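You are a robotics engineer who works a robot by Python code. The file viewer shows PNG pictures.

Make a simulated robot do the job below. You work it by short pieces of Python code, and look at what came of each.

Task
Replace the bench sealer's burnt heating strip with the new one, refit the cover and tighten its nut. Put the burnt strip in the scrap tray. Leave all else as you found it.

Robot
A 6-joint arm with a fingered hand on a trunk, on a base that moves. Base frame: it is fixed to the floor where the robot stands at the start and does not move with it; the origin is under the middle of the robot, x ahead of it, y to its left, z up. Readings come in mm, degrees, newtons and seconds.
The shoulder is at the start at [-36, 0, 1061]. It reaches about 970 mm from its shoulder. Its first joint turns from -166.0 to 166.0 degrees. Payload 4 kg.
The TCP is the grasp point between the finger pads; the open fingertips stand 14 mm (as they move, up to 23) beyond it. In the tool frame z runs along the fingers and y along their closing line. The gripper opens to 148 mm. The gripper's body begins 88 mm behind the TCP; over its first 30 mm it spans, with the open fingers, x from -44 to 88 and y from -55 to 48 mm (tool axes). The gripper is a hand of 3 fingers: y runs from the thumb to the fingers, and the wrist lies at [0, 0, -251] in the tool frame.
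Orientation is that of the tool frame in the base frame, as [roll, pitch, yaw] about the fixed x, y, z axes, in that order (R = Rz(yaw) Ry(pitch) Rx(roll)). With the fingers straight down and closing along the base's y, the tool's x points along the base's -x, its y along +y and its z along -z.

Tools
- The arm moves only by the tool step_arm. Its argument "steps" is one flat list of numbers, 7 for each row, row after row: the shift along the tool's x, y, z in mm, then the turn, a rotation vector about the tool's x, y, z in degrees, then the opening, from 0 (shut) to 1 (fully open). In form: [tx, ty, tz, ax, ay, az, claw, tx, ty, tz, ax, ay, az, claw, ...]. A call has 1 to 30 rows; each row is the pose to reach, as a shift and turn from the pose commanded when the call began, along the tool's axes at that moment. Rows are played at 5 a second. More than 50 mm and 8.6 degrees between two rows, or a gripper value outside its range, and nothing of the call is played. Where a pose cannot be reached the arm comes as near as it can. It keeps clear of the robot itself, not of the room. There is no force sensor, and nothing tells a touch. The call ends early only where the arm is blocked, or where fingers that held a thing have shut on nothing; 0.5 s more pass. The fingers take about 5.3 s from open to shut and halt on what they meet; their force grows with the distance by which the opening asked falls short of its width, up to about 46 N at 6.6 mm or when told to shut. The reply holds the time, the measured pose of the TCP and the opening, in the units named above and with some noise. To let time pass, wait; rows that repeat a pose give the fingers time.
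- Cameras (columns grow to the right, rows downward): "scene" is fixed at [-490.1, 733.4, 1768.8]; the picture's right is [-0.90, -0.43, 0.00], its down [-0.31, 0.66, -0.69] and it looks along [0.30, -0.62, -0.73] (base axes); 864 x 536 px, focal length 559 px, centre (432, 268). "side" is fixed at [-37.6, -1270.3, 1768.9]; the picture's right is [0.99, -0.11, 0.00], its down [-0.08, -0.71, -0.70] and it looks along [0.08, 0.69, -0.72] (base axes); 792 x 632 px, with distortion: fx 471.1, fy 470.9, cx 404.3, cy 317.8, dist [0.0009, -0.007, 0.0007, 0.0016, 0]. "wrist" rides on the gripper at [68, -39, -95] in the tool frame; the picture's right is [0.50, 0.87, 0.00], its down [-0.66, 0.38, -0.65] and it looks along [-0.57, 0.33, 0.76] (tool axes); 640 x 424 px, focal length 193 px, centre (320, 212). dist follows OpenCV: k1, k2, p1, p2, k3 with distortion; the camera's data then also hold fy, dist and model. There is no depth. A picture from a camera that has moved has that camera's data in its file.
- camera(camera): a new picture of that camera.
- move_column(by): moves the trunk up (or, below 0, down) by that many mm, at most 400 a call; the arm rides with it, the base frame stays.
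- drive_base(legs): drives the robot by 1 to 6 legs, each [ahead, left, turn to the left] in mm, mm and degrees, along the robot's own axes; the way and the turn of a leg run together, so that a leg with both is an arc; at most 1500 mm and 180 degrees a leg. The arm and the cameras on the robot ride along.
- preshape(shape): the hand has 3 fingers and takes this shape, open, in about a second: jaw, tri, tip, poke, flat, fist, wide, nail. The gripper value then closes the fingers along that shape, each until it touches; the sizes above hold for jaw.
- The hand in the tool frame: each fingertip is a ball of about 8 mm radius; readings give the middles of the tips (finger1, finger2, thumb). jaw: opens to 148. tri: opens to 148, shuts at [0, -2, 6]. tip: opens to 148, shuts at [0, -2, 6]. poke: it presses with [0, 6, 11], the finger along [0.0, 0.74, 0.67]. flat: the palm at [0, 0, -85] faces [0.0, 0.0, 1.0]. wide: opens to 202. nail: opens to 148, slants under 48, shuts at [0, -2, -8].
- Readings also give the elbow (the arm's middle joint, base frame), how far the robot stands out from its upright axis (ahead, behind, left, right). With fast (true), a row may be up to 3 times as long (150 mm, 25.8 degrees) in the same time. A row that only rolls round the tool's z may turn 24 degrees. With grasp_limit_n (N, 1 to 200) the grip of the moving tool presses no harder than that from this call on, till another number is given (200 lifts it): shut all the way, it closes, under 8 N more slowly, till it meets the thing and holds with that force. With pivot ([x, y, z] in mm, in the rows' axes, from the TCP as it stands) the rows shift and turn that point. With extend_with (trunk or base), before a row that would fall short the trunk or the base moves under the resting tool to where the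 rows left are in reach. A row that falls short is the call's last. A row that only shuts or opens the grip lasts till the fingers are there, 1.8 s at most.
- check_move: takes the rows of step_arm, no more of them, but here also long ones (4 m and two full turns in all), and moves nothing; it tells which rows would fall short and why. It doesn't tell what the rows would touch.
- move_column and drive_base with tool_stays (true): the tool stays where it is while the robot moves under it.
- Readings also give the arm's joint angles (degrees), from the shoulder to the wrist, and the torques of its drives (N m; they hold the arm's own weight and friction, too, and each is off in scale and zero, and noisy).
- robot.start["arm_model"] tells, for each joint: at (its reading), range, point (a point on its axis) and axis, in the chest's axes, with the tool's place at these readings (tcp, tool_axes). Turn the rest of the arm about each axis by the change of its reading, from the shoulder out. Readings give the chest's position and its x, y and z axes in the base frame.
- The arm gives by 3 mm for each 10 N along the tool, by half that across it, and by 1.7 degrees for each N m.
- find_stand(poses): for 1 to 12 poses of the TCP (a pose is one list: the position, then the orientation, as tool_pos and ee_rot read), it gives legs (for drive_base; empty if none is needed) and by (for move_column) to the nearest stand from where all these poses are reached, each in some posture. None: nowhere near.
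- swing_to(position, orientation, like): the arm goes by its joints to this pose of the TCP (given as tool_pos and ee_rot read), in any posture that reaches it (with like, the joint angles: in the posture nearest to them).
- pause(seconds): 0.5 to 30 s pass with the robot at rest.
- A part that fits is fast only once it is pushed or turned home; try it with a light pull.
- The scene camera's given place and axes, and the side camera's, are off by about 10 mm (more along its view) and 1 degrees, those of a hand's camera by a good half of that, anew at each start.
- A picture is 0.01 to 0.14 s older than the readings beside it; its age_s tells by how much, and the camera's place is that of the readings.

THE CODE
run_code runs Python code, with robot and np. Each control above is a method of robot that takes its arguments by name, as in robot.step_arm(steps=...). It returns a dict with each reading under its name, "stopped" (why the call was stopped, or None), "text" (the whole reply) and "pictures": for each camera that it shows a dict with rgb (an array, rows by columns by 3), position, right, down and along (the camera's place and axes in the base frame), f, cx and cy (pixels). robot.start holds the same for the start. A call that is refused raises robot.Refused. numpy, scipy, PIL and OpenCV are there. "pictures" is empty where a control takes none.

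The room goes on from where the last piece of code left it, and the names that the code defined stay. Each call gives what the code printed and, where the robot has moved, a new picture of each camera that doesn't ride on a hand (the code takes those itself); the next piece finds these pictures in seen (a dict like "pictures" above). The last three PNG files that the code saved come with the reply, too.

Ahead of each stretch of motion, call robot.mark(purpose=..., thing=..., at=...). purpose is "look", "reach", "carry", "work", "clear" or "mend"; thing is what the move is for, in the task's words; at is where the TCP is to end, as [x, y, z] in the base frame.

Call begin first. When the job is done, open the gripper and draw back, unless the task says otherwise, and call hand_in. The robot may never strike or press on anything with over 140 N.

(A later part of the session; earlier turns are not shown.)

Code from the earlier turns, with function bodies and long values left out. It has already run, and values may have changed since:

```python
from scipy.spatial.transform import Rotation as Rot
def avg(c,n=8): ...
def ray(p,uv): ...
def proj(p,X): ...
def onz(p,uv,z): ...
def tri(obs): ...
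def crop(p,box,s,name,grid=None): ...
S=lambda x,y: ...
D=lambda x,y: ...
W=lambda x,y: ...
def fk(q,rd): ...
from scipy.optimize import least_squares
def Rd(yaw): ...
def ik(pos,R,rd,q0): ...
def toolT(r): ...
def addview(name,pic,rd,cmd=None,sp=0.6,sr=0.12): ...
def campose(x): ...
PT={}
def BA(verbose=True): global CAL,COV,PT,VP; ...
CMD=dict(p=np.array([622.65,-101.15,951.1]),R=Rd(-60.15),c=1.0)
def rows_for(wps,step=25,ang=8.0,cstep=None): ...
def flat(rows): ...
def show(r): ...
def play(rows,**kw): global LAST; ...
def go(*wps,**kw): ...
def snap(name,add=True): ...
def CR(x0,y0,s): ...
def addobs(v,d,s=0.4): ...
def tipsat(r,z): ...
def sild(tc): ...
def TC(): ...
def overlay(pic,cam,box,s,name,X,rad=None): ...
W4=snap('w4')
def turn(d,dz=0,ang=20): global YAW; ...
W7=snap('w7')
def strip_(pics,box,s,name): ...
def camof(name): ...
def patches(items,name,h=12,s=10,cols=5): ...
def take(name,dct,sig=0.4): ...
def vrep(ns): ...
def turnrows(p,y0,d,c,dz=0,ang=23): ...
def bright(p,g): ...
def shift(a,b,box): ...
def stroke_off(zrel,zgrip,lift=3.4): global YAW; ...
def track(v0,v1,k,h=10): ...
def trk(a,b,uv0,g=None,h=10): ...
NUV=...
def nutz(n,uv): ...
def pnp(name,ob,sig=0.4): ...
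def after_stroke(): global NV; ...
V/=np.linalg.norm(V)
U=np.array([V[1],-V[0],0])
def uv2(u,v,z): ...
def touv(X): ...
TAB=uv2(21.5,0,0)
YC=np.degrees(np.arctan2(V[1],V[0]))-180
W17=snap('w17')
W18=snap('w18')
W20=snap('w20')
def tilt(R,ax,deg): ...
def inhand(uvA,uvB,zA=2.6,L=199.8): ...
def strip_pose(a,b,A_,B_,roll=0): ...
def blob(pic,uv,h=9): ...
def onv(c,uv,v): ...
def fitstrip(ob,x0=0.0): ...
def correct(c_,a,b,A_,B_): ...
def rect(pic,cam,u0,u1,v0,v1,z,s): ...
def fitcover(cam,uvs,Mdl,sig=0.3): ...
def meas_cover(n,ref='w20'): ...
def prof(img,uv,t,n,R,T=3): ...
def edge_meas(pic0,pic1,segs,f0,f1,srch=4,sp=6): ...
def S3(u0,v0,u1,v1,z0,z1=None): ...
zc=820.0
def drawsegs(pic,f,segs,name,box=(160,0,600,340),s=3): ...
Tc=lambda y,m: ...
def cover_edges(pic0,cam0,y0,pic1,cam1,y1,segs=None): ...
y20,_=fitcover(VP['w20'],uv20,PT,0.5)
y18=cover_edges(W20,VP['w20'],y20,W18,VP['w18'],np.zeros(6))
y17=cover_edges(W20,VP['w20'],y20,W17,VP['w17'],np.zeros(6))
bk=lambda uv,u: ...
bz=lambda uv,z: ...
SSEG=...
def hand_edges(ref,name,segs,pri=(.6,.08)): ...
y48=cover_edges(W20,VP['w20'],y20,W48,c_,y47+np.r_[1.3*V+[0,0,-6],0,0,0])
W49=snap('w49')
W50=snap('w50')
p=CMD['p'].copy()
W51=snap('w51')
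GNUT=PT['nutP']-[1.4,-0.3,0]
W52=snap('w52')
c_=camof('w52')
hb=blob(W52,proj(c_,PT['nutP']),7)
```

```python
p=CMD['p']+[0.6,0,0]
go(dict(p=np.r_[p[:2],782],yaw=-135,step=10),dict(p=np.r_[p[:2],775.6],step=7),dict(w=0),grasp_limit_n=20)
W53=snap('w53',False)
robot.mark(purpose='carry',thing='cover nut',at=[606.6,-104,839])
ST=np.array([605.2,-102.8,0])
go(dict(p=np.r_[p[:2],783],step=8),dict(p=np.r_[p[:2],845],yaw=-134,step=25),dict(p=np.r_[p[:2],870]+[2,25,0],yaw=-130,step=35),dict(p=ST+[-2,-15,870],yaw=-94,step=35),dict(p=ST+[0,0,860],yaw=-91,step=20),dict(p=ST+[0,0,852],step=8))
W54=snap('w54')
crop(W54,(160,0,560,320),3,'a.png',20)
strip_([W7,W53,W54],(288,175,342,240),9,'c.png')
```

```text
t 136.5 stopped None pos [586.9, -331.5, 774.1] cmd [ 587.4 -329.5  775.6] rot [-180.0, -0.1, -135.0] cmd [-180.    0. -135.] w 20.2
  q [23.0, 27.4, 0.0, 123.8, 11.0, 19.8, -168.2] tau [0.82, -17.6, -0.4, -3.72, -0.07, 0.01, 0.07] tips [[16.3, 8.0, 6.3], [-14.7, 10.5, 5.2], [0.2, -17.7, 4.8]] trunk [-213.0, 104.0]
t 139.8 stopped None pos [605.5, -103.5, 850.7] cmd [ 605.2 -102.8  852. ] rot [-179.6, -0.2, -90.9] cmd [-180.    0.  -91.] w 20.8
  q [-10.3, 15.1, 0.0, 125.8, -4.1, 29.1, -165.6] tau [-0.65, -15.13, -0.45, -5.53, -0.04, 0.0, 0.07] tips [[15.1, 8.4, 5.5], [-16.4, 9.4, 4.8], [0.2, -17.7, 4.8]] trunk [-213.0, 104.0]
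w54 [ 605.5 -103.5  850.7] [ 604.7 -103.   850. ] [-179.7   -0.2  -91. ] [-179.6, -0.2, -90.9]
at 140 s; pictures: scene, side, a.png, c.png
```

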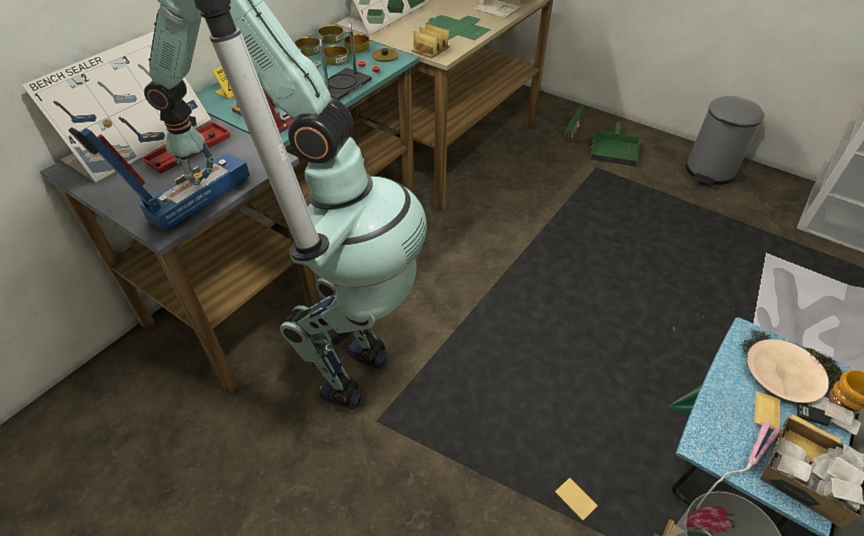

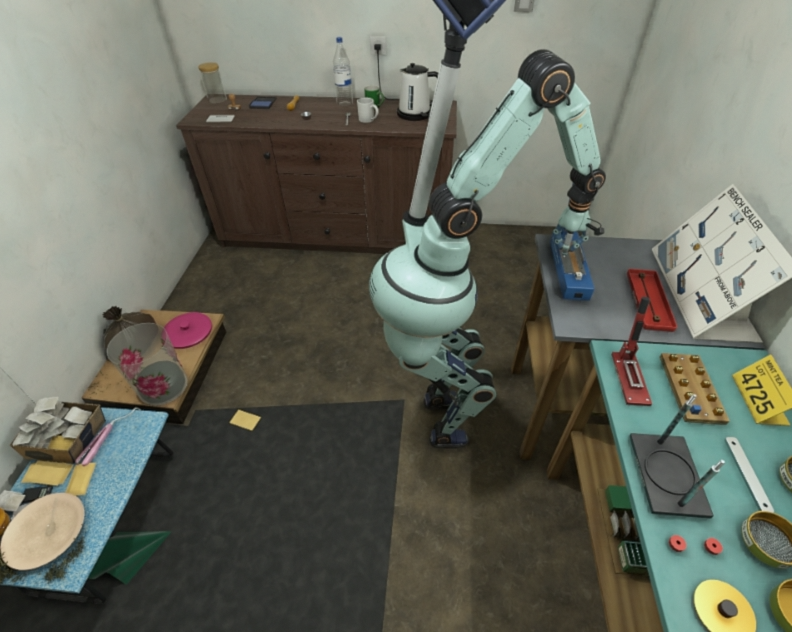

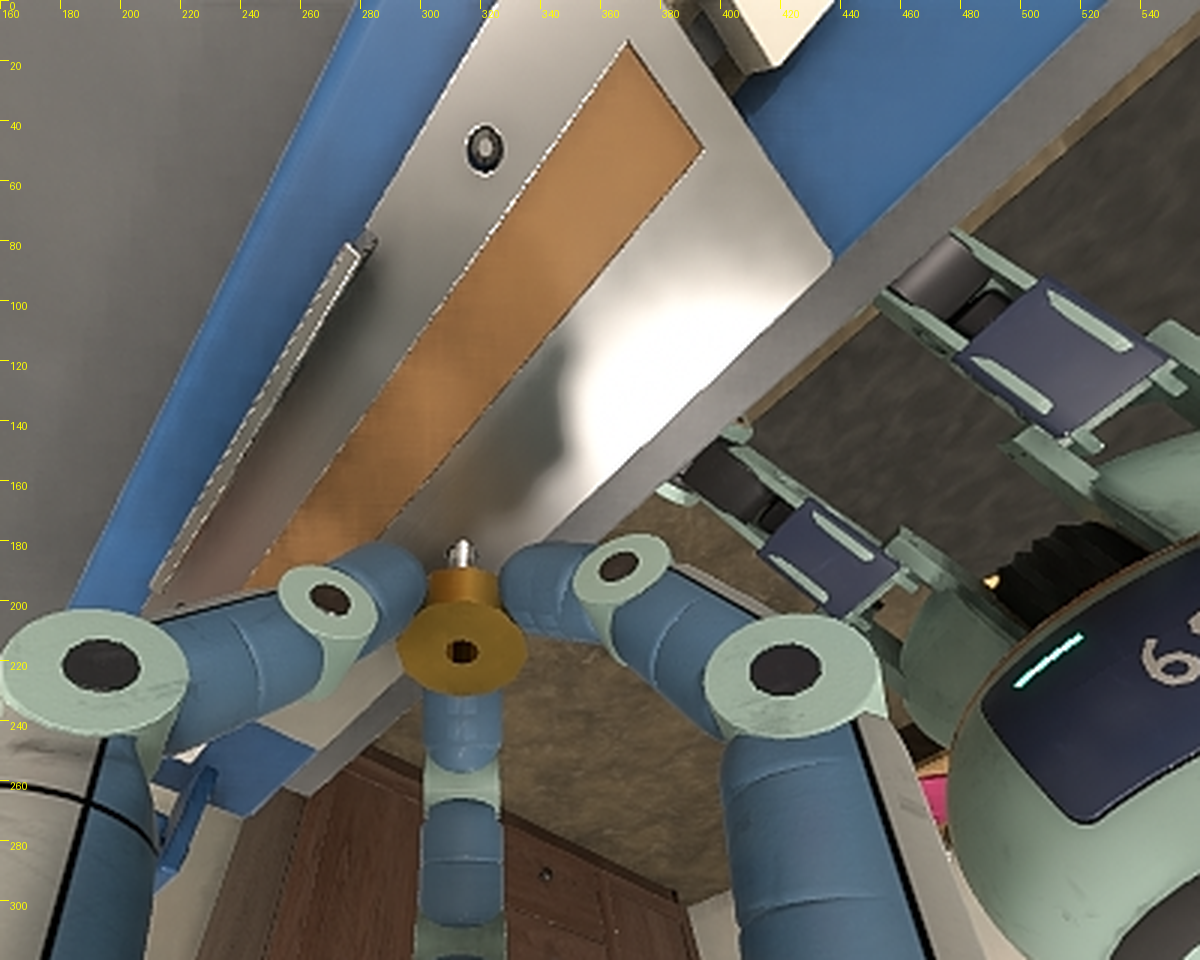

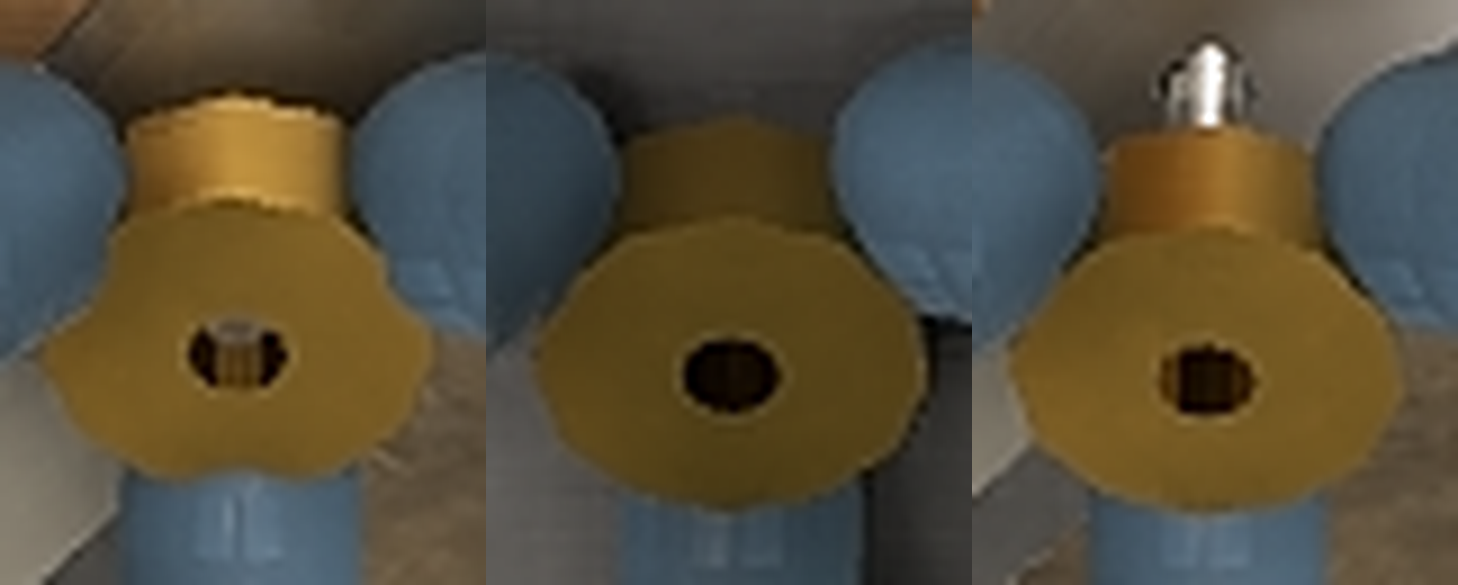

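```python
b14=lambda uv,z:onz(VP['w14'],uv,z)
NSEG=[S3(9.1,-76,9.1,15,zc),S3(-9.1,-78,-9.1,0,zc),S3(-7,-81.8,6,-81.8,zc),S3(25.7,-70,25.7,-45,zc),S3(-38.3,-84,-38.3,-25,zc),S3(-12,-87.2,-35,-87.2,zc),S3(24.3,-37,24.3,30,838.3),S3(40.7,-55,40.7,40,814.5),S3(-38.3,55,-38.3,82,zc),S3(-14,87,-35,87,zc)]
c_=hand_edges('w7','w54',NSEG)
tc=TC()
for nm,pic in [('w53',W53),('w54',W54)]:
    hb=blob(pic,(314.5,217),8);o,d=ray(tc,hb);print(nm,hb,[(o+d*(z-o[2])/d[2]).round(2) for z in (-1,-1.7,-2.5)])
# outline fit of the nut in the hand
def nutfit(top,bot,bore,zprior):
    def f(y):
        R=Rot.from_rotvec(np.radians([y[3],y[4],0])).as_matrix();res=[(y[2]-zprior[0])/zprior[1]]
        for pts_,dz in [(top,0),(bot,y[5])]:
            for uv in pts_:
                o,d=ray(tc,uv);o=R.T@(o-y[:3]);d=R.T@d;X=o+d*(dz-o[2])/d[2];res.append((np.hypot(*X[:2])-12.85)/.25)
        return np.r_[res,(proj(tc,y[:3])-bore)/.15,(y[5]-HN[0])/HN[1]]
    s=least_squares(f,[0,0,0,0,0,15.]);y=s.x;R=Rot.from_rotvec(np.radians([y[3],y[4],0])).as_matrix()
    print('nut',y.round(2),'+-',np.sqrt(np.diag(np.linalg.inv(s.jac.T@s.jac))).round(2),'bottom',(y[:3]+R@[0,0,y[5]]).round(2));return y[:3],y[:3]+R@[0,0,y[5]]
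HN=(15,1.0)
Q=lambda x,y:np.array([288+(x%486)/9,175+y/9])
nutfit([Q(*q) for q in [(240,203),(160,224),(330,222),(42,358),(433,345),(165,478),(330,470)]],[Q(*q) for q in [(240,95),(160,110),(325,112)]],NUV['w7'],(-0.3,.5))
nutfit([Q(*q) for q in [(735,218),(640,236),(830,238),(536,372),(926,365),(730,511),(630,488),(835,490)]],[Q(*q) for q in [(738,118),(650,134),(820,137)]],blob(W53,(314.5,217),8),(-1.7,.6))
nt,nb_=nutfit([Q(*q) for q in [(1212,228),(1120,243),(1305,247),(1012,370),(1405,380),(1208,514),(1110,492),(1310,497)]],[Q(*q) for q in [(1212,126),(1130,140),(1295,143)]],blob(W54,(314.5,217),8),(-1.7,.6))
print('top',touv(c_['tp']+c_['tR']@nt).round(2),'bottom',touv(c_['tp']+c_['tR']@nb_).round(2),'stud hole',touv(onz(c_,Q(1205,88),819.8)).round(2),'tcp',touv(c_['tp']).round(2))
```

```text
hand edges 144 med 0.14 max 1.33 [ 0.73 -0.54  0.29 -0.03  0.34  0.03] +- [0.06 0.05 0.08 0.06 0.08 0.02]
w54 [ 605.8 -103.8  850.6] [-179.99   -0.23  -90.92] minus cmd [ 0.6 -1.  -1.4] [-0.23 -0.01  0.09]
w53 [315.17156653 216.84155201] [array([-0.56,  0.99, -1.  ]), array([ 0.01,  0.69, -1.7 ]), array([ 0.65,  0.34, -2.5 ])]
w54 [314.29329984 217.36470899] [array([-1.19,  0.75, -1.  ]), array([-0.62,  0.44, -1.7 ]), array([ 0.03,  0.1 , -2.5 ])]
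nut [1.000e-02 1.700e-01 0.000e+00 2.870e+00 4.500e-01 1.172e+01] +- [0.36 0.2  0.45 1.27 0.94 0.31] bottom [ 0.1  -0.42 11.7 ]
nut [-0.37  0.92 -1.18 -0.51 -0.88 11.48] +- [0.41 0.23 0.51 1.23 0.94 0.35] bottom [-0.55  1.02 10.3 ]
nut [-0.94  0.63 -1.35 -0.7   0.41 11.19] +- [0.42 0.23 0.51 1.21 0.9  0.32] bottom [-0.86  0.77  9.84]
top [-28.59   0.94 851.97] bottom [-2.8700e+01  7.9000e-01  8.4077e+02] stud hole [-2.658e+01 -1.900e-01  8.198e+02] tcp [-2.7810e+01  1.1000e-01  8.5062e+02]
at 140 s; pictures: none, as the robot has not moved
```

```python
p=CMD['p']+1.35*U-0.6*V
go(dict(p=p+[0,0,-1.5]),dict(p=p+[0,0,-10],step=1.8))
W55=snap('w55')
c_=hand_edges('w7','w55',NSEG)
hb=blob(W55,(314.5,217),8);print(hb,nutz('w55',hb),touv(c_['tp']).round(2))
strip_([W7,W54,W55],(288,175,342,240),9,'c.png')
```

```text
t 141.3 stopped None pos [607.5, -105.0, 840.8] cmd [ 606.4 -103.6  842. ] rot [-179.7, -0.2, -91.0] cmd [-180.    0.  -91.] w 20.4
  q [-10.1, 16.5, 0.0, 125.8, -4.1, 27.7, -165.6] tau [-0.68, -15.81, -0.45, -4.82, -0.17, -0.02, 0.13] tips [[15.1, 8.4, 5.5], [-16.4, 9.4, 4.8], [0.2, -17.7, 4.8]] trunk [-213.0, 104.0]
w55 [ 607.5 -105.   840.8] [ 607.7 -104.4  841.2] [-1.7978e+02 -5.0000e-02 -9.1010e+01] [-179.7, -0.2, -91.0]
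hand edges 143 med 0.11 max 1.23 [-0.79  0.07 -0.36  0.01  0.32  0.03] +- [0.04 0.04 0.06 0.05 0.07 0.02]
w55 [ 606.8 -104.6  840.6] [ 1.7994e+02 -1.2000e-01 -9.0970e+01] minus cmd [ 0.4 -1.  -1.4] [-0.11  0.07  0.03]
[313.98847683 217.13892823] [ 606.5 -103.9  842.1] [-2.6690e+01 -5.6000e-01  8.4064e+02]
at 141 s; pictures: scene, side, c.png
```

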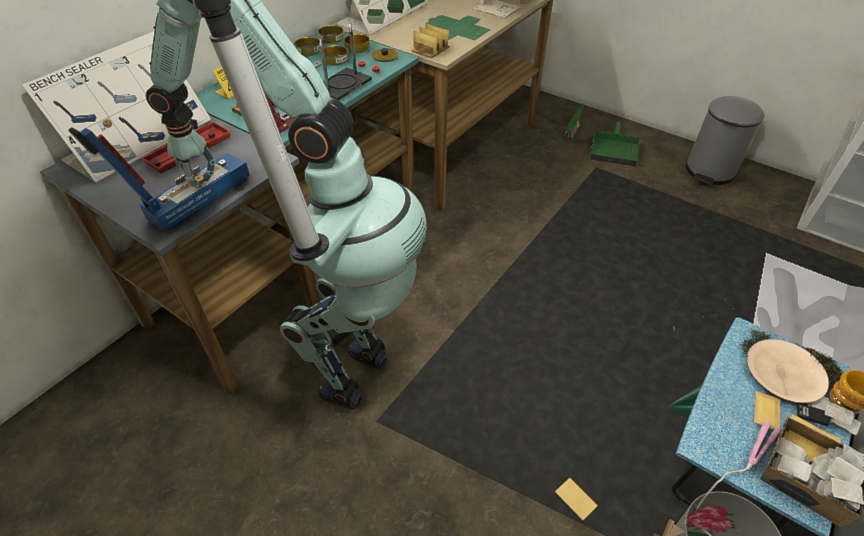

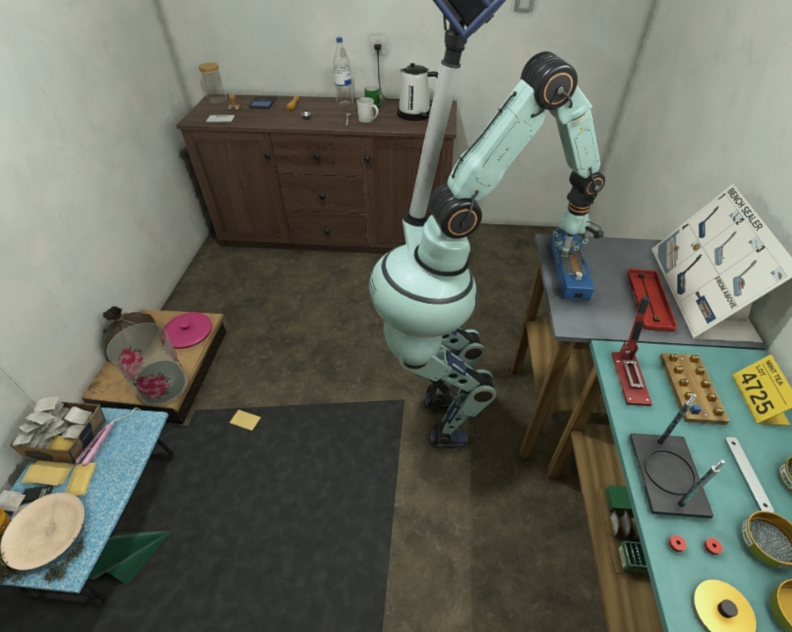

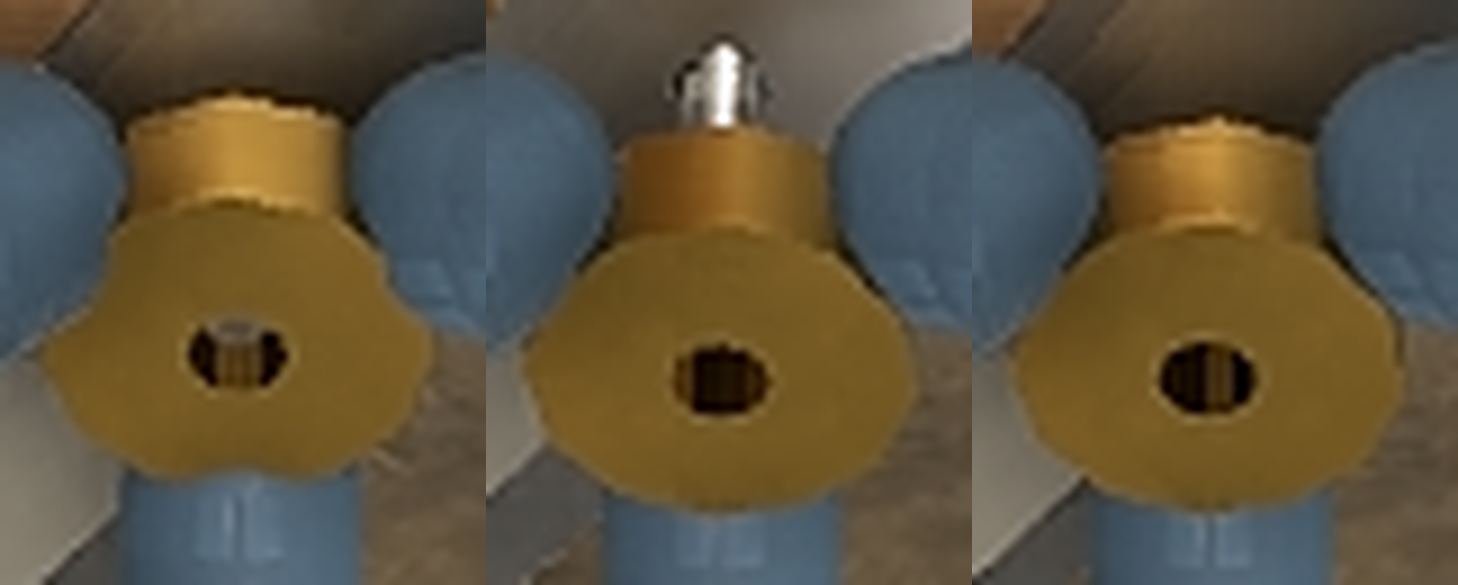

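```python
robot.mark(purpose='work',thing='cover nut (screw on and tighten)',at=[606.6,-104,835])
go(dict(p=CMD['p']+[-0.2,0.4,-4.0],step=2))
W56=snap('w56');c_=hand_edges('w7','w56',NSEG);hb=blob(W56,(314.5,217),8);print(hb,nutz('w56',hb),touv(c_['tp']).round(2))
YAW=-91.0
turn(-329,-0.9,23.6)
W57=snap('w57')
NSEG2=[S3(9.1,-78,9.1,20,zc),S3(-9.1,-78,-9.1,-5,zc),S3(-7,-81.8,6,-81.8,zc),S3(25.7,-83,25.7,-45,zc),S3(25.7,48,25.7,83,zc),S3(22,87,12,87,zc),S3(-38.3,-84,-38.3,-65,zc),S3(-12,-87.2,-35,-87.2,zc),S3(12,-87.2,23,-87.2,zc),S3(24.3,-37,24.3,37,838.3),S3(40.7,-70,40.7,130,814.5)]
c_=hand_edges('w4','w57',NSEG2);hb=blob(W57,(314.5,217),8);print(hb,nutz('w57',hb),touv(c_['tp']).round(2))
strip_([W4,W56,W57],(288,175,342,240),9,'c.png')
```

```text
t 142.1 stopped None pos [609.3, -105.2, 837.5] cmd [ 606.2 -103.2  838. ] rot [-179.6, -0.2, -91.0] cmd [-180.    0.  -91.] w 20.4
  q [-10.1, 16.9, 0.0, 125.8, -4.2, 27.1, -165.6] tau [-0.72, -14.63, -0.35, -4.6, -0.11, 0.1, 0.13] tips [[15.1, 8.4, 5.5], [-16.4, 9.4, 4.8], [0.2, -17.7, 4.8]] trunk [-213.0, 104.0]
w56 [ 609.3 -105.2  837.5] [ 607.6 -104.6  836.9] [-1.7957e+02 -1.2000e-01 -9.0960e+01] [-179.6, -0.2, -91.0]
hand edges 144 med 0.11 max 1.11 [-1.2   0.27  0.57  0.04  0.41  0.  ] +- [0.03 0.04 0.06 0.05 0.07 0.02]
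w56 [ 607.3 -104.6  837.8] [ 1.800e+02 -1.300e-01 -9.098e+01] minus cmd [ 1.  -1.4 -0.2] [-0.13  0.    0.02]
[314.37740657 216.9561863 ] [ 606.7 -103.8  838.8] [-2.6270e+01 -4.6000e-01  8.3776e+02]
t 145.3 stopped None pos [607.0, -105.4, 836.3] cmd [ 606.2 -103.2  837.1] rot [-179.8, 0.0, -60.0] cmd [180.   0. -60.] w 20.4
  q [-10.0, 17.2, 0.0, 125.6, -3.6, 27.2, 162.8] tau [-0.93, -14.15, -0.32, -4.34, -0.17, 0.12, 0.17] tips [[15.1, 8.4, 5.5], [-16.4, 9.4, 4.8], [0.2, -17.7, 4.8]] trunk [-213.0, 104.0]
w57 [ 607.  -105.4  836.3] [ 607.3 -104.5  837. ] [-1.7978e+02  6.0000e-02 -6.0050e+01] [-179.8, 0.0, -60.0]
hand edges 183 med 0.14 max 1.2 [ 0.25  0.56  0.08  0.06  0.2  -0.02] +- [0.02 0.06 0.06 0.06 0.05 0.01]
w57 [ 607.4 -104.4  836.7] [-179.94    0.18  -60.05] minus cmd [ 1.2 -1.2 -0.4] [ 0.19  0.04 -0.05]
[313.96557855 217.69550452] [ 606.6 -103.8  838.5] [-2.6170e+01 -2.3000e-01  8.3674e+02]
at 145 s; pictures: scene, side, c.png
```

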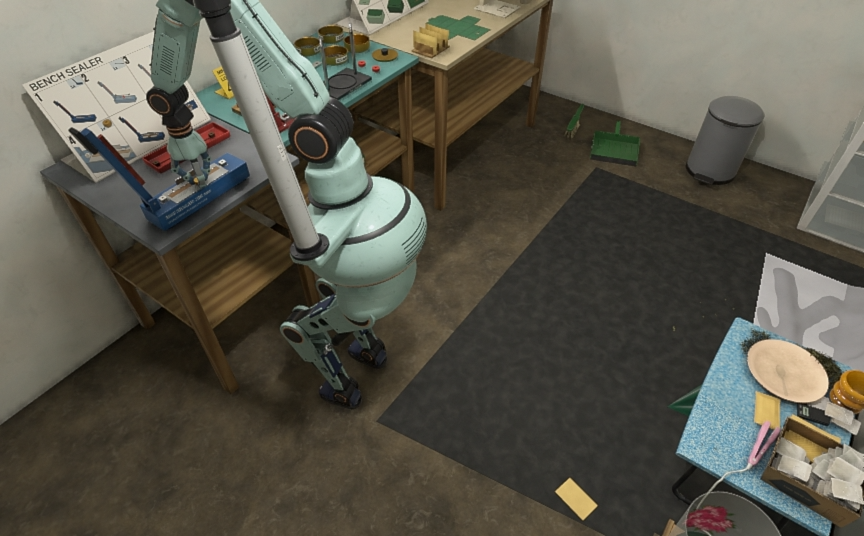

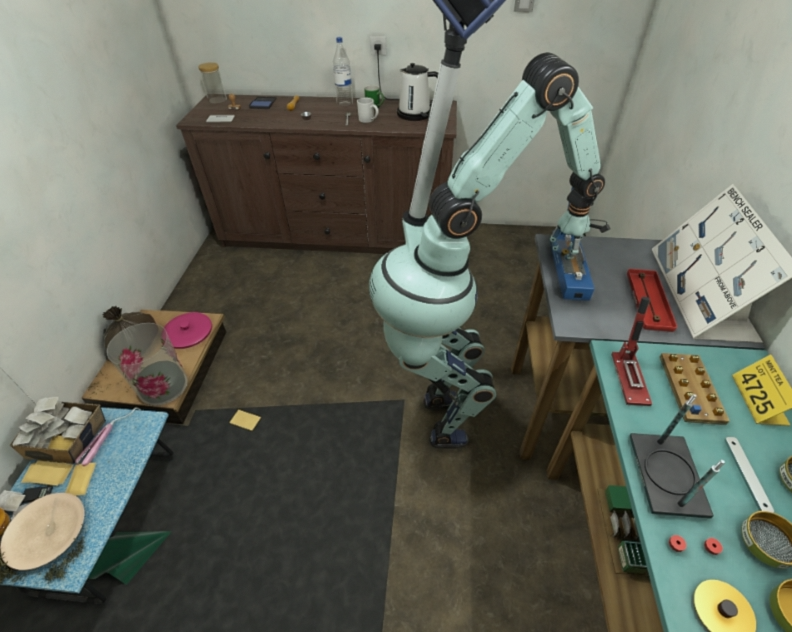

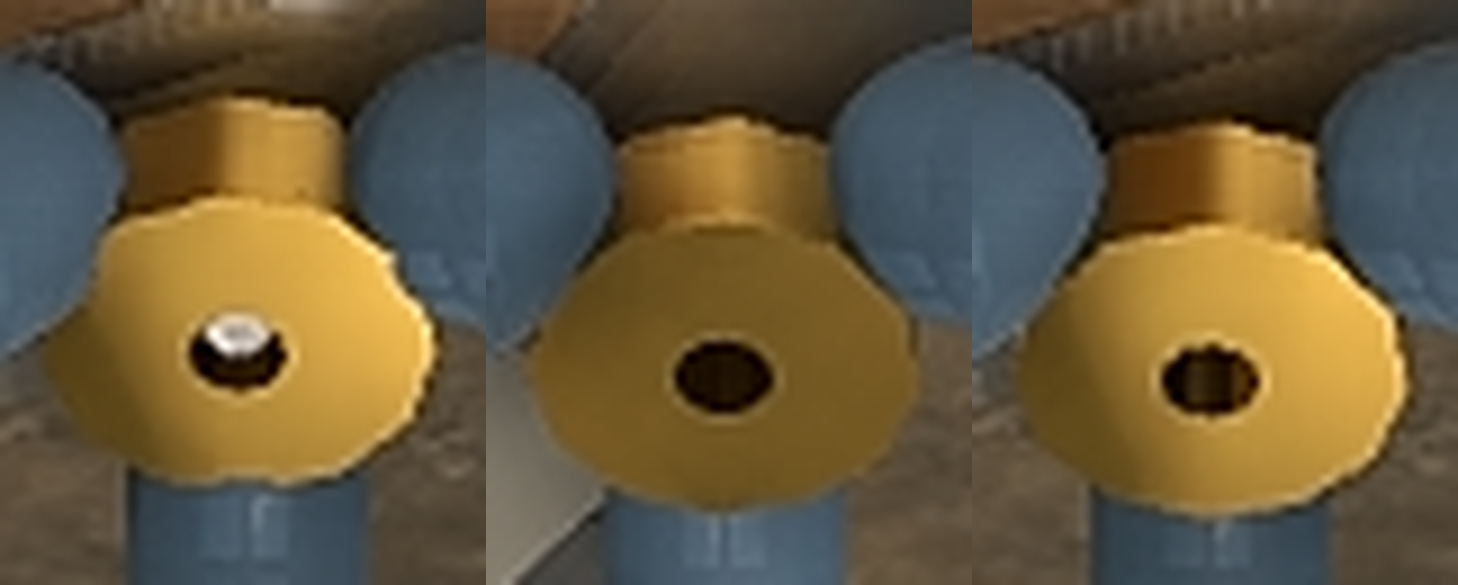

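```python
NXY=np.array([605.5,-102.7]);c=42/148;NV=58
def rewind(zgrip,back=329,**kw):
    global YAW
    p=CMD['p'].copy();p2=np.r_[NXY,zgrip]
    rows=[(p,Rd(YAW),c),(p2,Rd(YAW+8),c)]+turnrows(p2,YAW+8,back-8,c)+[(p2,Rd(YAW+back),0.0)]
    play(rows,**kw);YAW+=back
def chk():
    global NV
    n='w%d'%NV;NV+=1;pic=snap(n);c_=hand_edges('w4',n,NSEG2);print(touv(c_['tp']).round(2));return pic
ps=[]
for zg in (838.2,837.4):
    rewind(zg);turn(-329,-0.9,23.6);ps.append(chk())
strip_([W4,W57]+ps,(290,175,340,240),7,'c.png')
strip_([bright(p,.6) for p in [W4,W57]+ps],(306,207,324,225),18,'b.png')
```

```text
t 151.2 stopped None pos [606.7, -103.5, 835.5] cmd [ 605.5 -102.7  838.2] rot [-179.7, -0.1, -90.9] cmd [-180.    0.  -91.] w 21.5
  q [-10.2, 17.2, 0.0, 125.8, -4.2, 27.1, -165.4] tau [-0.82, -15.95, -0.42, -4.51, -0.13, 0.3, 0.14] tips [[16.0, 9.7, 4.7], [-15.2, 9.2, 4.8], [-0.4, -18.5, 5.4]] trunk [-213.0, 104.0]
t 154.5 stopped None pos [606.5, -103.0, 835.5] cmd [ 605.5 -102.7  837.3] rot [179.9, -0.1, -60.0] cmd [180.   0. -60.] w 21.3
  q [-10.1, 17.4, 0.0, 125.6, -3.8, 27.3, 163.1] tau [-0.27, -15.9, -0.42, -4.35, -0.25, 0.79, 0.14] tips [[15.5, 8.8, 5.8], [-15.2, 9.2, 4.8], [0.4, -17.4, 5.3]] trunk [-213.0, 104.0]
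w58 [ 606.5 -103.   835.5] [ 606.  -103.2  835.3] [ 1.7993e+02  6.0000e-02 -5.9980e+01] [179.9, -0.1, -60.0]
hand edges 184 med 0.14 max 0.89 [ 0.41 -0.65  0.05  0.08  0.29  0.03] +- [0.02 0.06 0.06 0.06 0.05 0.01]
w58 [ 606.7 -103.7  835.5] [179.71   0.2  -59.96] minus cmd [ 1.2 -1.  -1.8] [0.02 0.35 0.04]
[-2.7010e+01  3.1000e-01  8.3546e+02]
t 160.3 stopped None pos [606.4, -102.8, 835.6] cmd [ 605.5 -102.7  837.4] rot [-179.7, -0.4, -90.8] cmd [-180.    0.  -91.] w 21.0
  q [-10.4, 17.3, 0.0, 125.8, -4.7, 27.0, -165.0] tau [-0.42, -15.49, -0.36, -4.95, -0.08, 0.25, 0.08] tips [[15.2, 9.5, 5.5], [-14.9, 8.8, 6.0], [0.7, -18.2, 6.1]] trunk [-213.0, 104.0]
t 164.2 stopped None pos [606.1, -103.1, 835.3] cmd [ 605.5 -102.7  836.5] rot [179.9, 0.0, -60.1] cmd [180.   0. -60.] w 20.9
  q [-10.1, 17.3, 0.0, 125.8, -3.8, 27.1, 163.2] tau [-0.63, -17.43, -0.45, -6.1, -0.16, -0.16, 0.13] tips [[15.0, 8.7, 4.7], [-15.3, 7.4, 6.3], [0.7, -18.2, 6.1]] trunk [-213.0, 104.0]
w59 [ 606.1 -103.1  835.3] [ 606.6 -103.4  834.9] [-1.7997e+02 -5.0000e-02 -6.0100e+01] [179.9, 0.0, -60.1]
hand edges 184 med 0.11 max 0.8 [-0.14 -0.62  0.11  0.07  0.13  0.  ] +- [0.02 0.06 0.06 0.06 0.05 0.01]
w59 [ 606.2 -103.9  835.2] [ 1.7988e+02  1.0000e-01 -6.0100e+01] minus cmd [ 0.7 -1.2 -1.3] [ 0.03  0.15 -0.1 ]
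[-2.7410e+01  9.0000e-02  8.3522e+02]
at 164 s; pictures: scene, side, c.png, b.png
```

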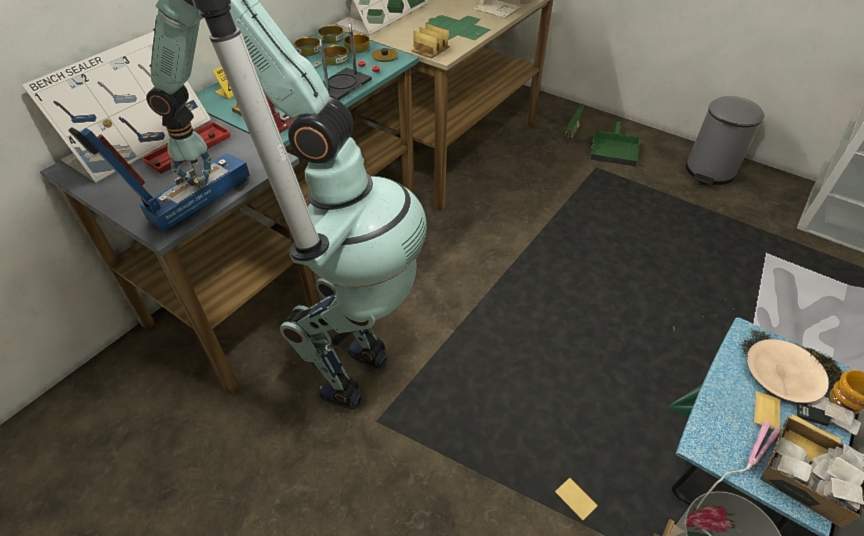

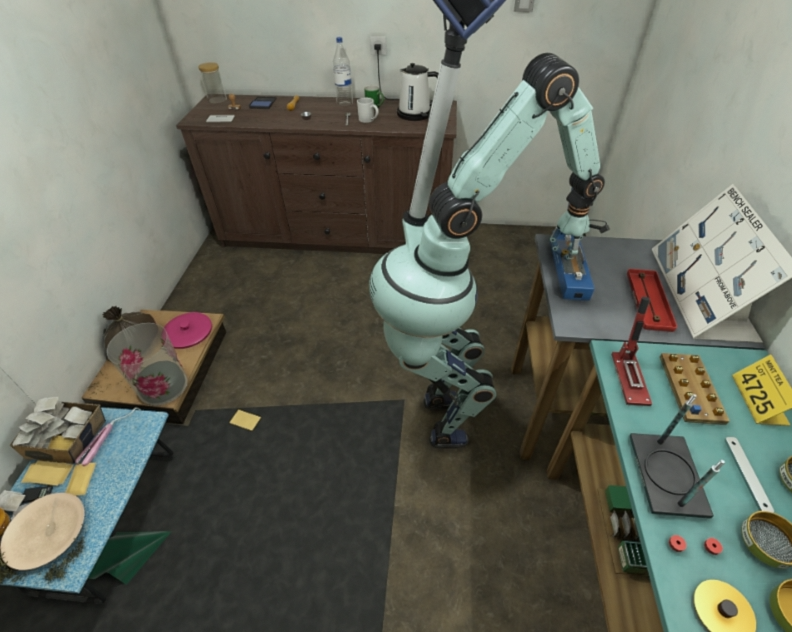

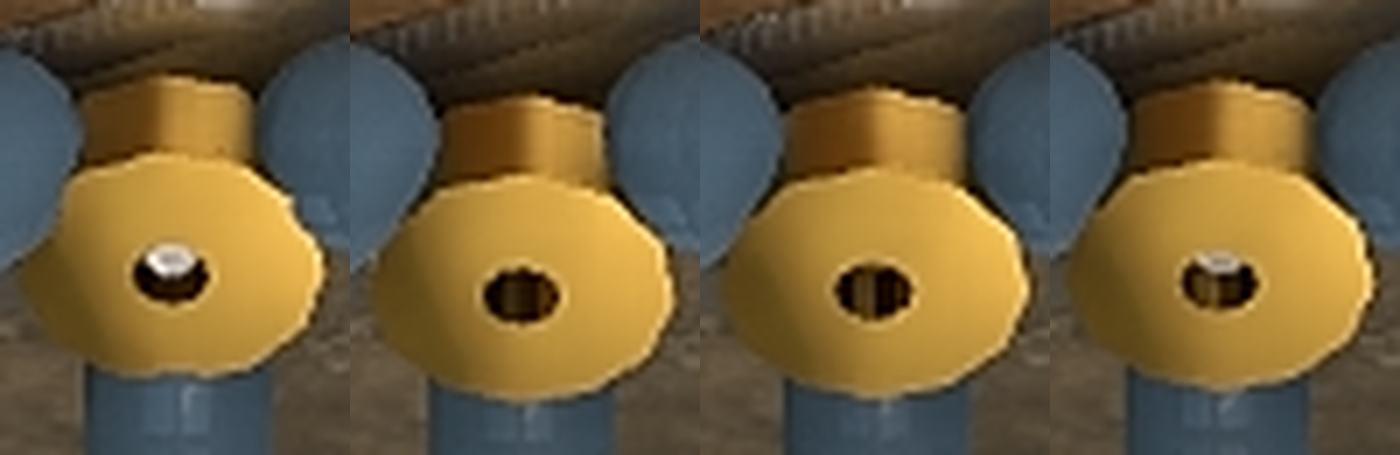

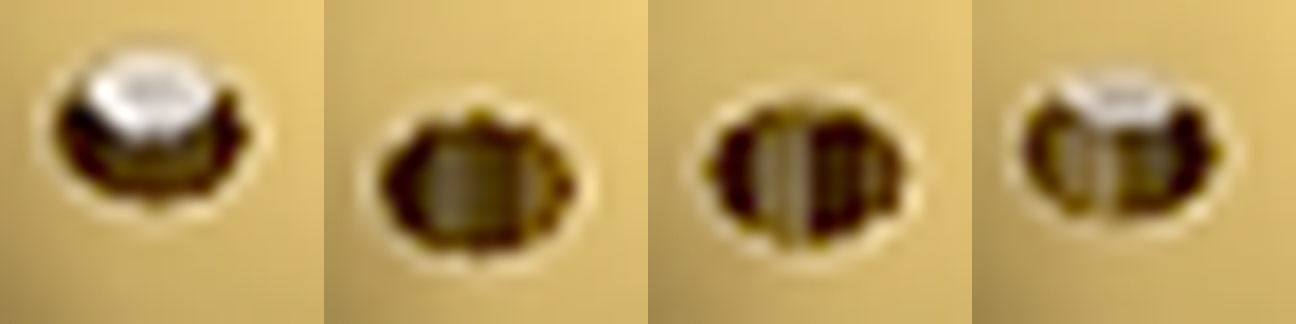

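```python
rewind(836.9);turn(-329,-0.7,23.6);ps.append(chk())
print('j7',LAST['joint torques'][6])
strip_([W4]+ps,(290,175,340,240),7,'c.png')
strip_([bright(p,.6) for p in [W4]+ps],(306,205,324,223),18,'b.png')
```

```text
t 169.9 stopped None pos [606.9, -101.7, 837.8] cmd [ 605.5 -102.7  836.9] rot [-179.8, 0.0, -91.1] cmd [-180.    0.  -91.] w 21.8
  q [-10.2, 17.1, 0.0, 125.8, -3.9, 27.1, -165.7] tau [-0.62, -15.38, -0.44, -4.43, -0.16, 0.38, 0.14] tips [[15.6, 9.2, 4.1], [-14.5, 9.2, 5.1], [0.2, -17.6, 4.6]] trunk [-213.0, 104.0]
t 173.2 stopped None pos [605.7, -103.1, 835.0] cmd [ 605.5 -102.7  836.2] rot [-179.9, -0.2, -60.1] cmd [180.   0. -60.] w 21.8
  q [-10.3, 17.3, 0.0, 125.8, -4.5, 27.0, 164.1] tau [-0.22, -16.74, -0.3, -3.98, -0.22, 0.6, 0.09] tips [[15.6, 9.2, 4.1], [-14.5, 9.2, 5.1], [0.2, -17.6, 4.6]] trunk [-213.0, 104.0]
w60 [ 605.7 -103.1  835. ] [ 607.  -103.2  834.9] [-179.92   -0.34  -60.21] [-179.9, -0.2, -60.1]
hand edges 184 med 0.13 max 0.77 [ 0.55 -0.3   0.7   0.01  0.22 -0.02] +- [0.02 0.06 0.06 0.05 0.05 0.01]
w60 [ 606.9 -103.5  835.7] [ 1.799e+02 -1.500e-01 -6.018e+01] minus cmd [ 1.4 -0.8 -0.5] [-0.18  0.01 -0.18]
[-2.6810e+01  6.1000e-01  8.3567e+02]
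j7 0.09
at 173 s; pictures: scene, side, c.png, b.png
```

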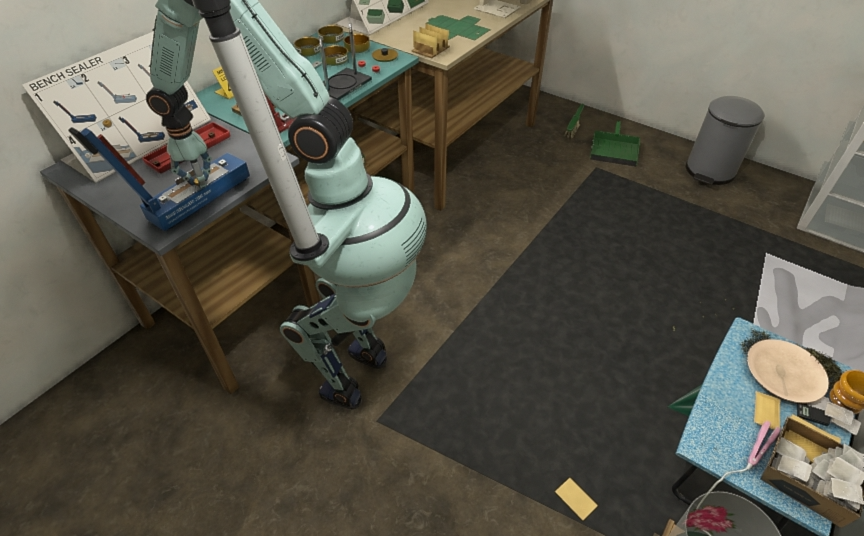

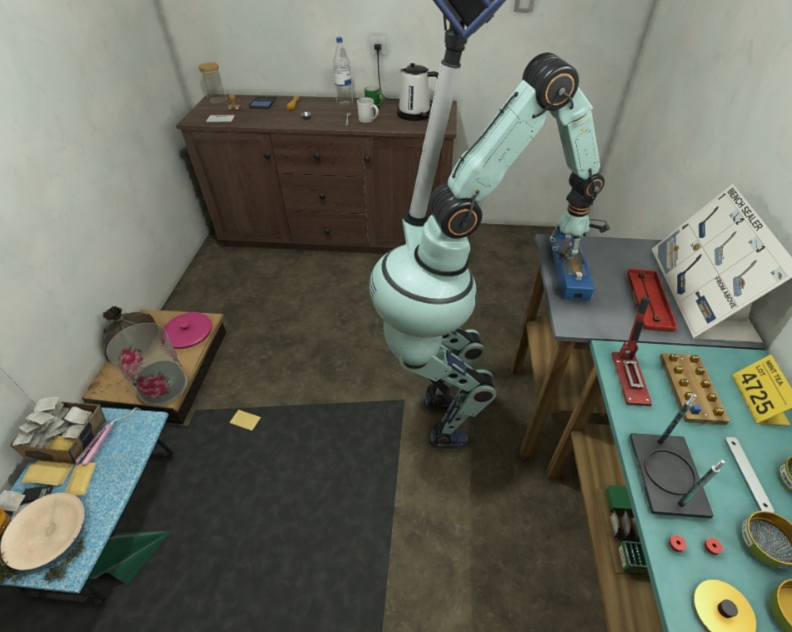

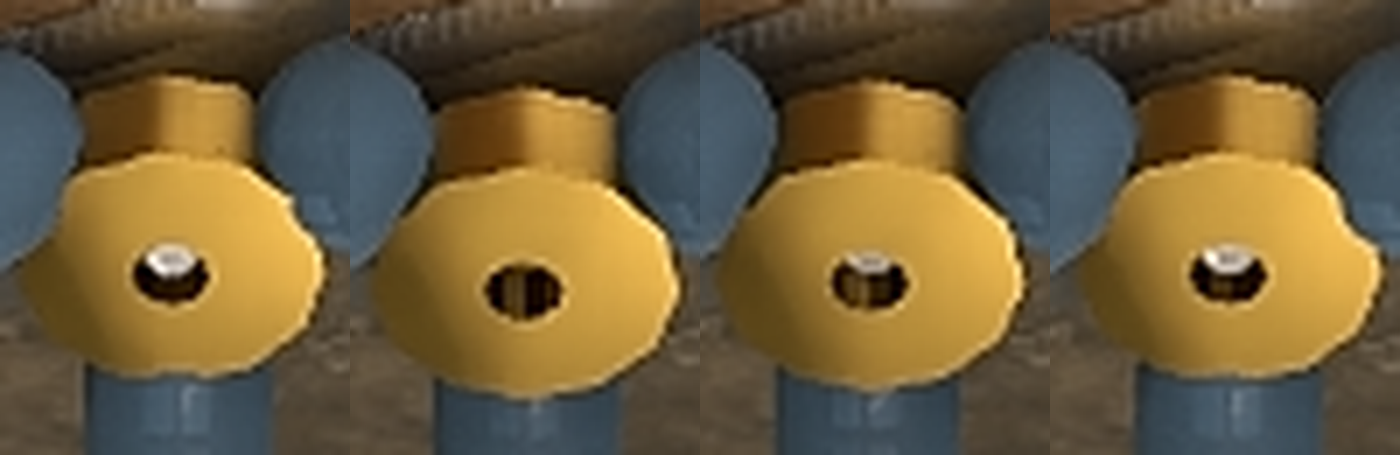

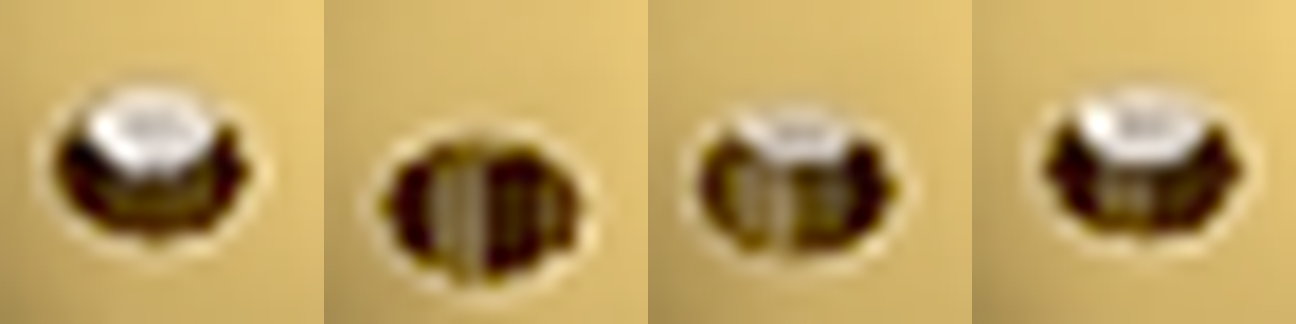

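```python
rewind(836.3,240,grasp_limit_n=200)
fs=[snap('t0',False)]
turn(-94,-0.2,23.6);fs.append(snap('t1',False))
def splay():
    t=np.array(LAST['fingertips']);return (np.degrees(np.arctan2(t[:2,1],t[:2,0]))-[30,150]).mean()
for i in range(3):
    print('j7',LAST['joint torques'][6],'splay',splay())
    if LAST['joint torques'][6]>0.3: break
    turn(-20,0,20);fs.append(snap('t%d'%(i+2),False))
print('j7',LAST['joint torques'][6],'splay',splay(),YAW)
strip_(fs,(290,175,340,240),6,'c.png')
```

```text
t 178.4 stopped None pos [605.6, -105.5, 834.3] cmd [ 605.5 -102.7  836.3] rot [-180.0, -0.2, -179.8] cmd [180.   0. 180.] w 21.7
  q [-10.0, 17.4, 0.0, 125.6, -3.8, 27.4, -77.1] tau [-1.24, -16.98, -0.31, -5.99, 0.12, -0.06, 0.1] tips [[12.5, 9.0, 5.0], [-14.5, 9.2, 5.1], [0.3, -16.5, 5.4]] trunk [-213.0, 104.0]
t 179.7 stopped None pos [605.1, -104.1, 834.1] cmd [ 605.5 -102.7  836.1] rot [-179.9, -0.1, 86.0] cmd [180.   0.  86.] w 22.1
  q [-10.2, 17.4, 0.0, 125.8, -3.9, 27.1, 17.3] tau [-0.14, -17.57, -0.32, -5.57, -0.03, -0.27, 0.18] tips [[15.3, 8.4, 5.1], [-15.2, 10.4, 3.9], [-0.3, -16.4, 4.5]] trunk [-213.0, 104.0]
j7 0.18 splay -2.8063476925005357
t 180.4 stopped None pos [605.6, -103.8, 834.4] cmd [ 605.5 -102.7  836.1] rot [179.9, -0.1, 66.1] cmd [-180.    0.   66.] w 21.8
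  q [-10.2, 17.3, 0.0, 125.9, -3.8, 26.8, 37.1] tau [-0.32, -16.94, -0.43, -5.39, -0.09, 0.12, 0.11] tips [[14.3, 8.4, 4.9], [-14.8, 9.6, 4.1], [0.2, -16.5, 4.7]] trunk [-213.0, 104.0]
j7 0.11 splay -1.269445778266185
t 181.1 stopped None pos [605.9, -103.2, 835.1] cmd [ 605.5 -102.7  836.1] rot [-180.0, -0.3, 46.1] cmd [180.   0.  46.] w 21.8
  q [-10.1, 17.3, 0.0, 125.8, -3.7, 26.9, 57.0] tau [-0.17, -16.51, -0.42, -5.69, -0.14, 0.12, 0.14] tips [[14.0, 8.9, 5.5], [-14.9, 8.4, 4.8], [0.2, -16.5, 4.7]] trunk [-213.0, 104.0]
j7 0.14 splay 1.5161042712294055
t 181.8 stopped None pos [606.1, -103.3, 835.1] cmd [ 605.5 -102.7  836.1] rot [179.9, -0.1, 26.2] cmd [180.   0.  26.] w 21.8
  q [-10.1, 17.3, 0.0, 125.8, -3.7, 26.8, 76.8] tau [-0.51, -17.15, -0.36, -4.9, -0.11, 0.22, 0.13] tips [[15.4, 8.8, 4.6], [-15.4, 10.3, 4.7], [0.2, -16.5, 4.7]] trunk [-213.0, 104.0]
j7 0.13 splay -2.015479144992339 -334.0
at 182 s; pictures: scene, side, c.png
```

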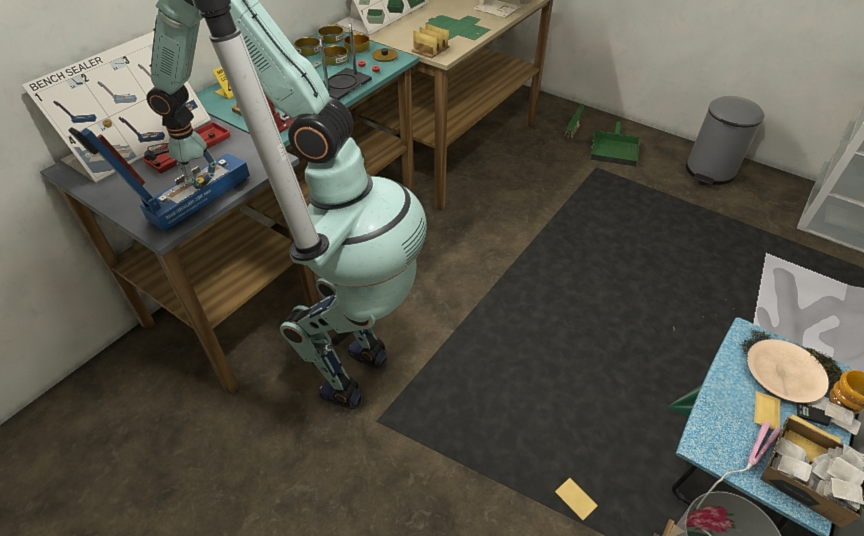

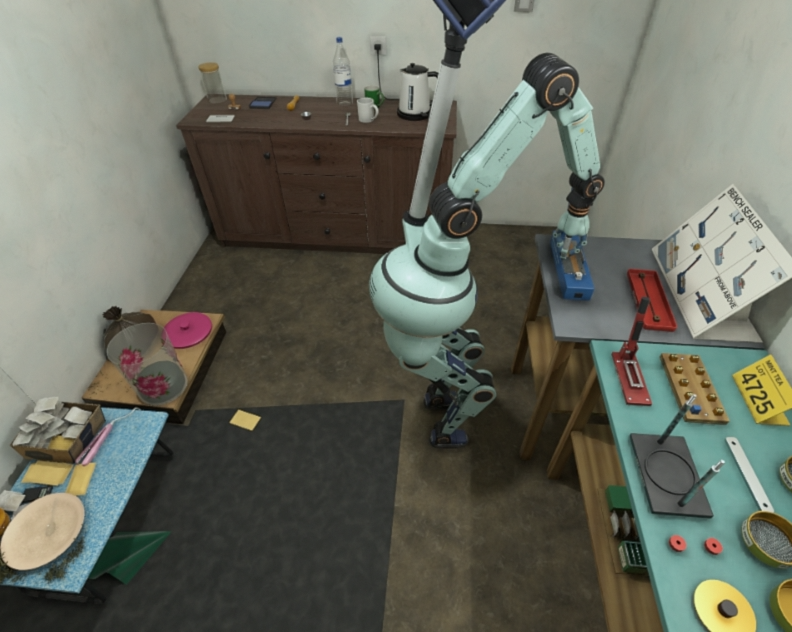

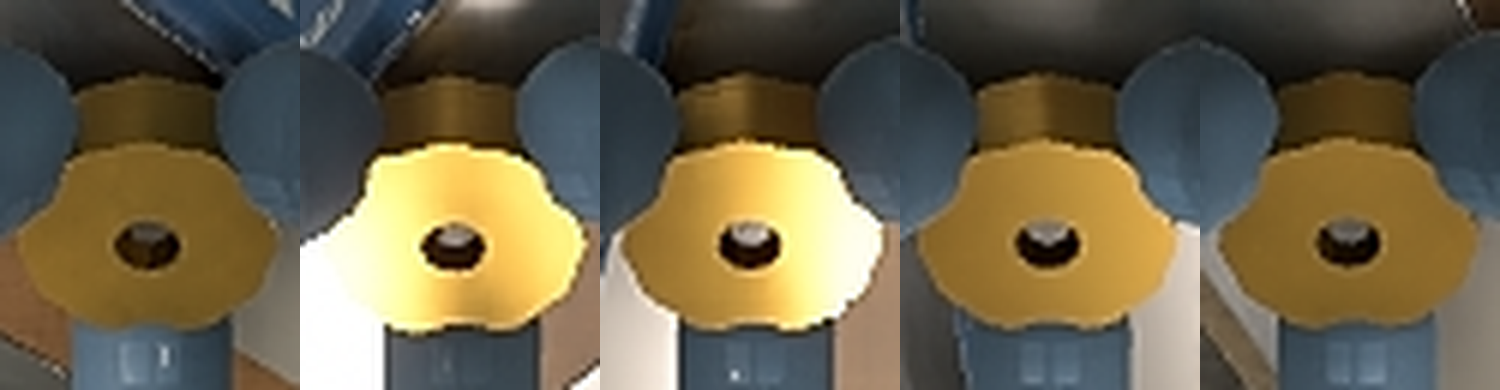

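```python
fs=fs[-1:]
for i in range(4):
    turn(-22,0,22);fs.append(snap('t%d'%(i+5),False))
    print('j7',LAST['joint torques'][6],'splay',splay(),YAW)
    if LAST['joint torques'][6]>0.28 or abs(splay())>12: break
strip_(fs,(290,175,340,240),6,'c.png')
```

```text
t 182.5 stopped None pos [605.5, -103.3, 834.8] cmd [ 605.5 -102.7  836.1] rot [-179.9, 0.3, 4.1] cmd [180.   0.   4.] w 21.8
  q [-10.2, 17.5, 0.0, 125.6, -3.8, 27.3, 99.1] tau [-0.35, -17.37, -0.3, -5.35, -0.16, 0.0, 0.21] tips [[16.3, 5.4, 5.5], [-13.3, 11.1, 3.8], [0.2, -16.5, 4.7]] trunk [-213.0, 104.0]
j7 0.21 splay -10.759243222462642 -356.0
t 183.2 stopped None pos [606.1, -102.8, 835.6] cmd [ 605.5 -102.7  836.1] rot [-179.9, 0.0, -18.1] cmd [180.   0. -18.] w 21.9
  q [-10.2, 17.4, 0.0, 125.8, -3.7, 27.0, 121.0] tau [-0.16, -17.84, -0.33, -6.83, -0.25, -0.46, 0.36] tips [[17.3, 4.8, 5.4], [-12.4, 11.9, 4.6], [0.2, -16.5, 4.7]] trunk [-213.0, 104.0]
j7 0.36 splay -14.157106326597976 -378.0
at 183 s; pictures: scene, side, c.png
```

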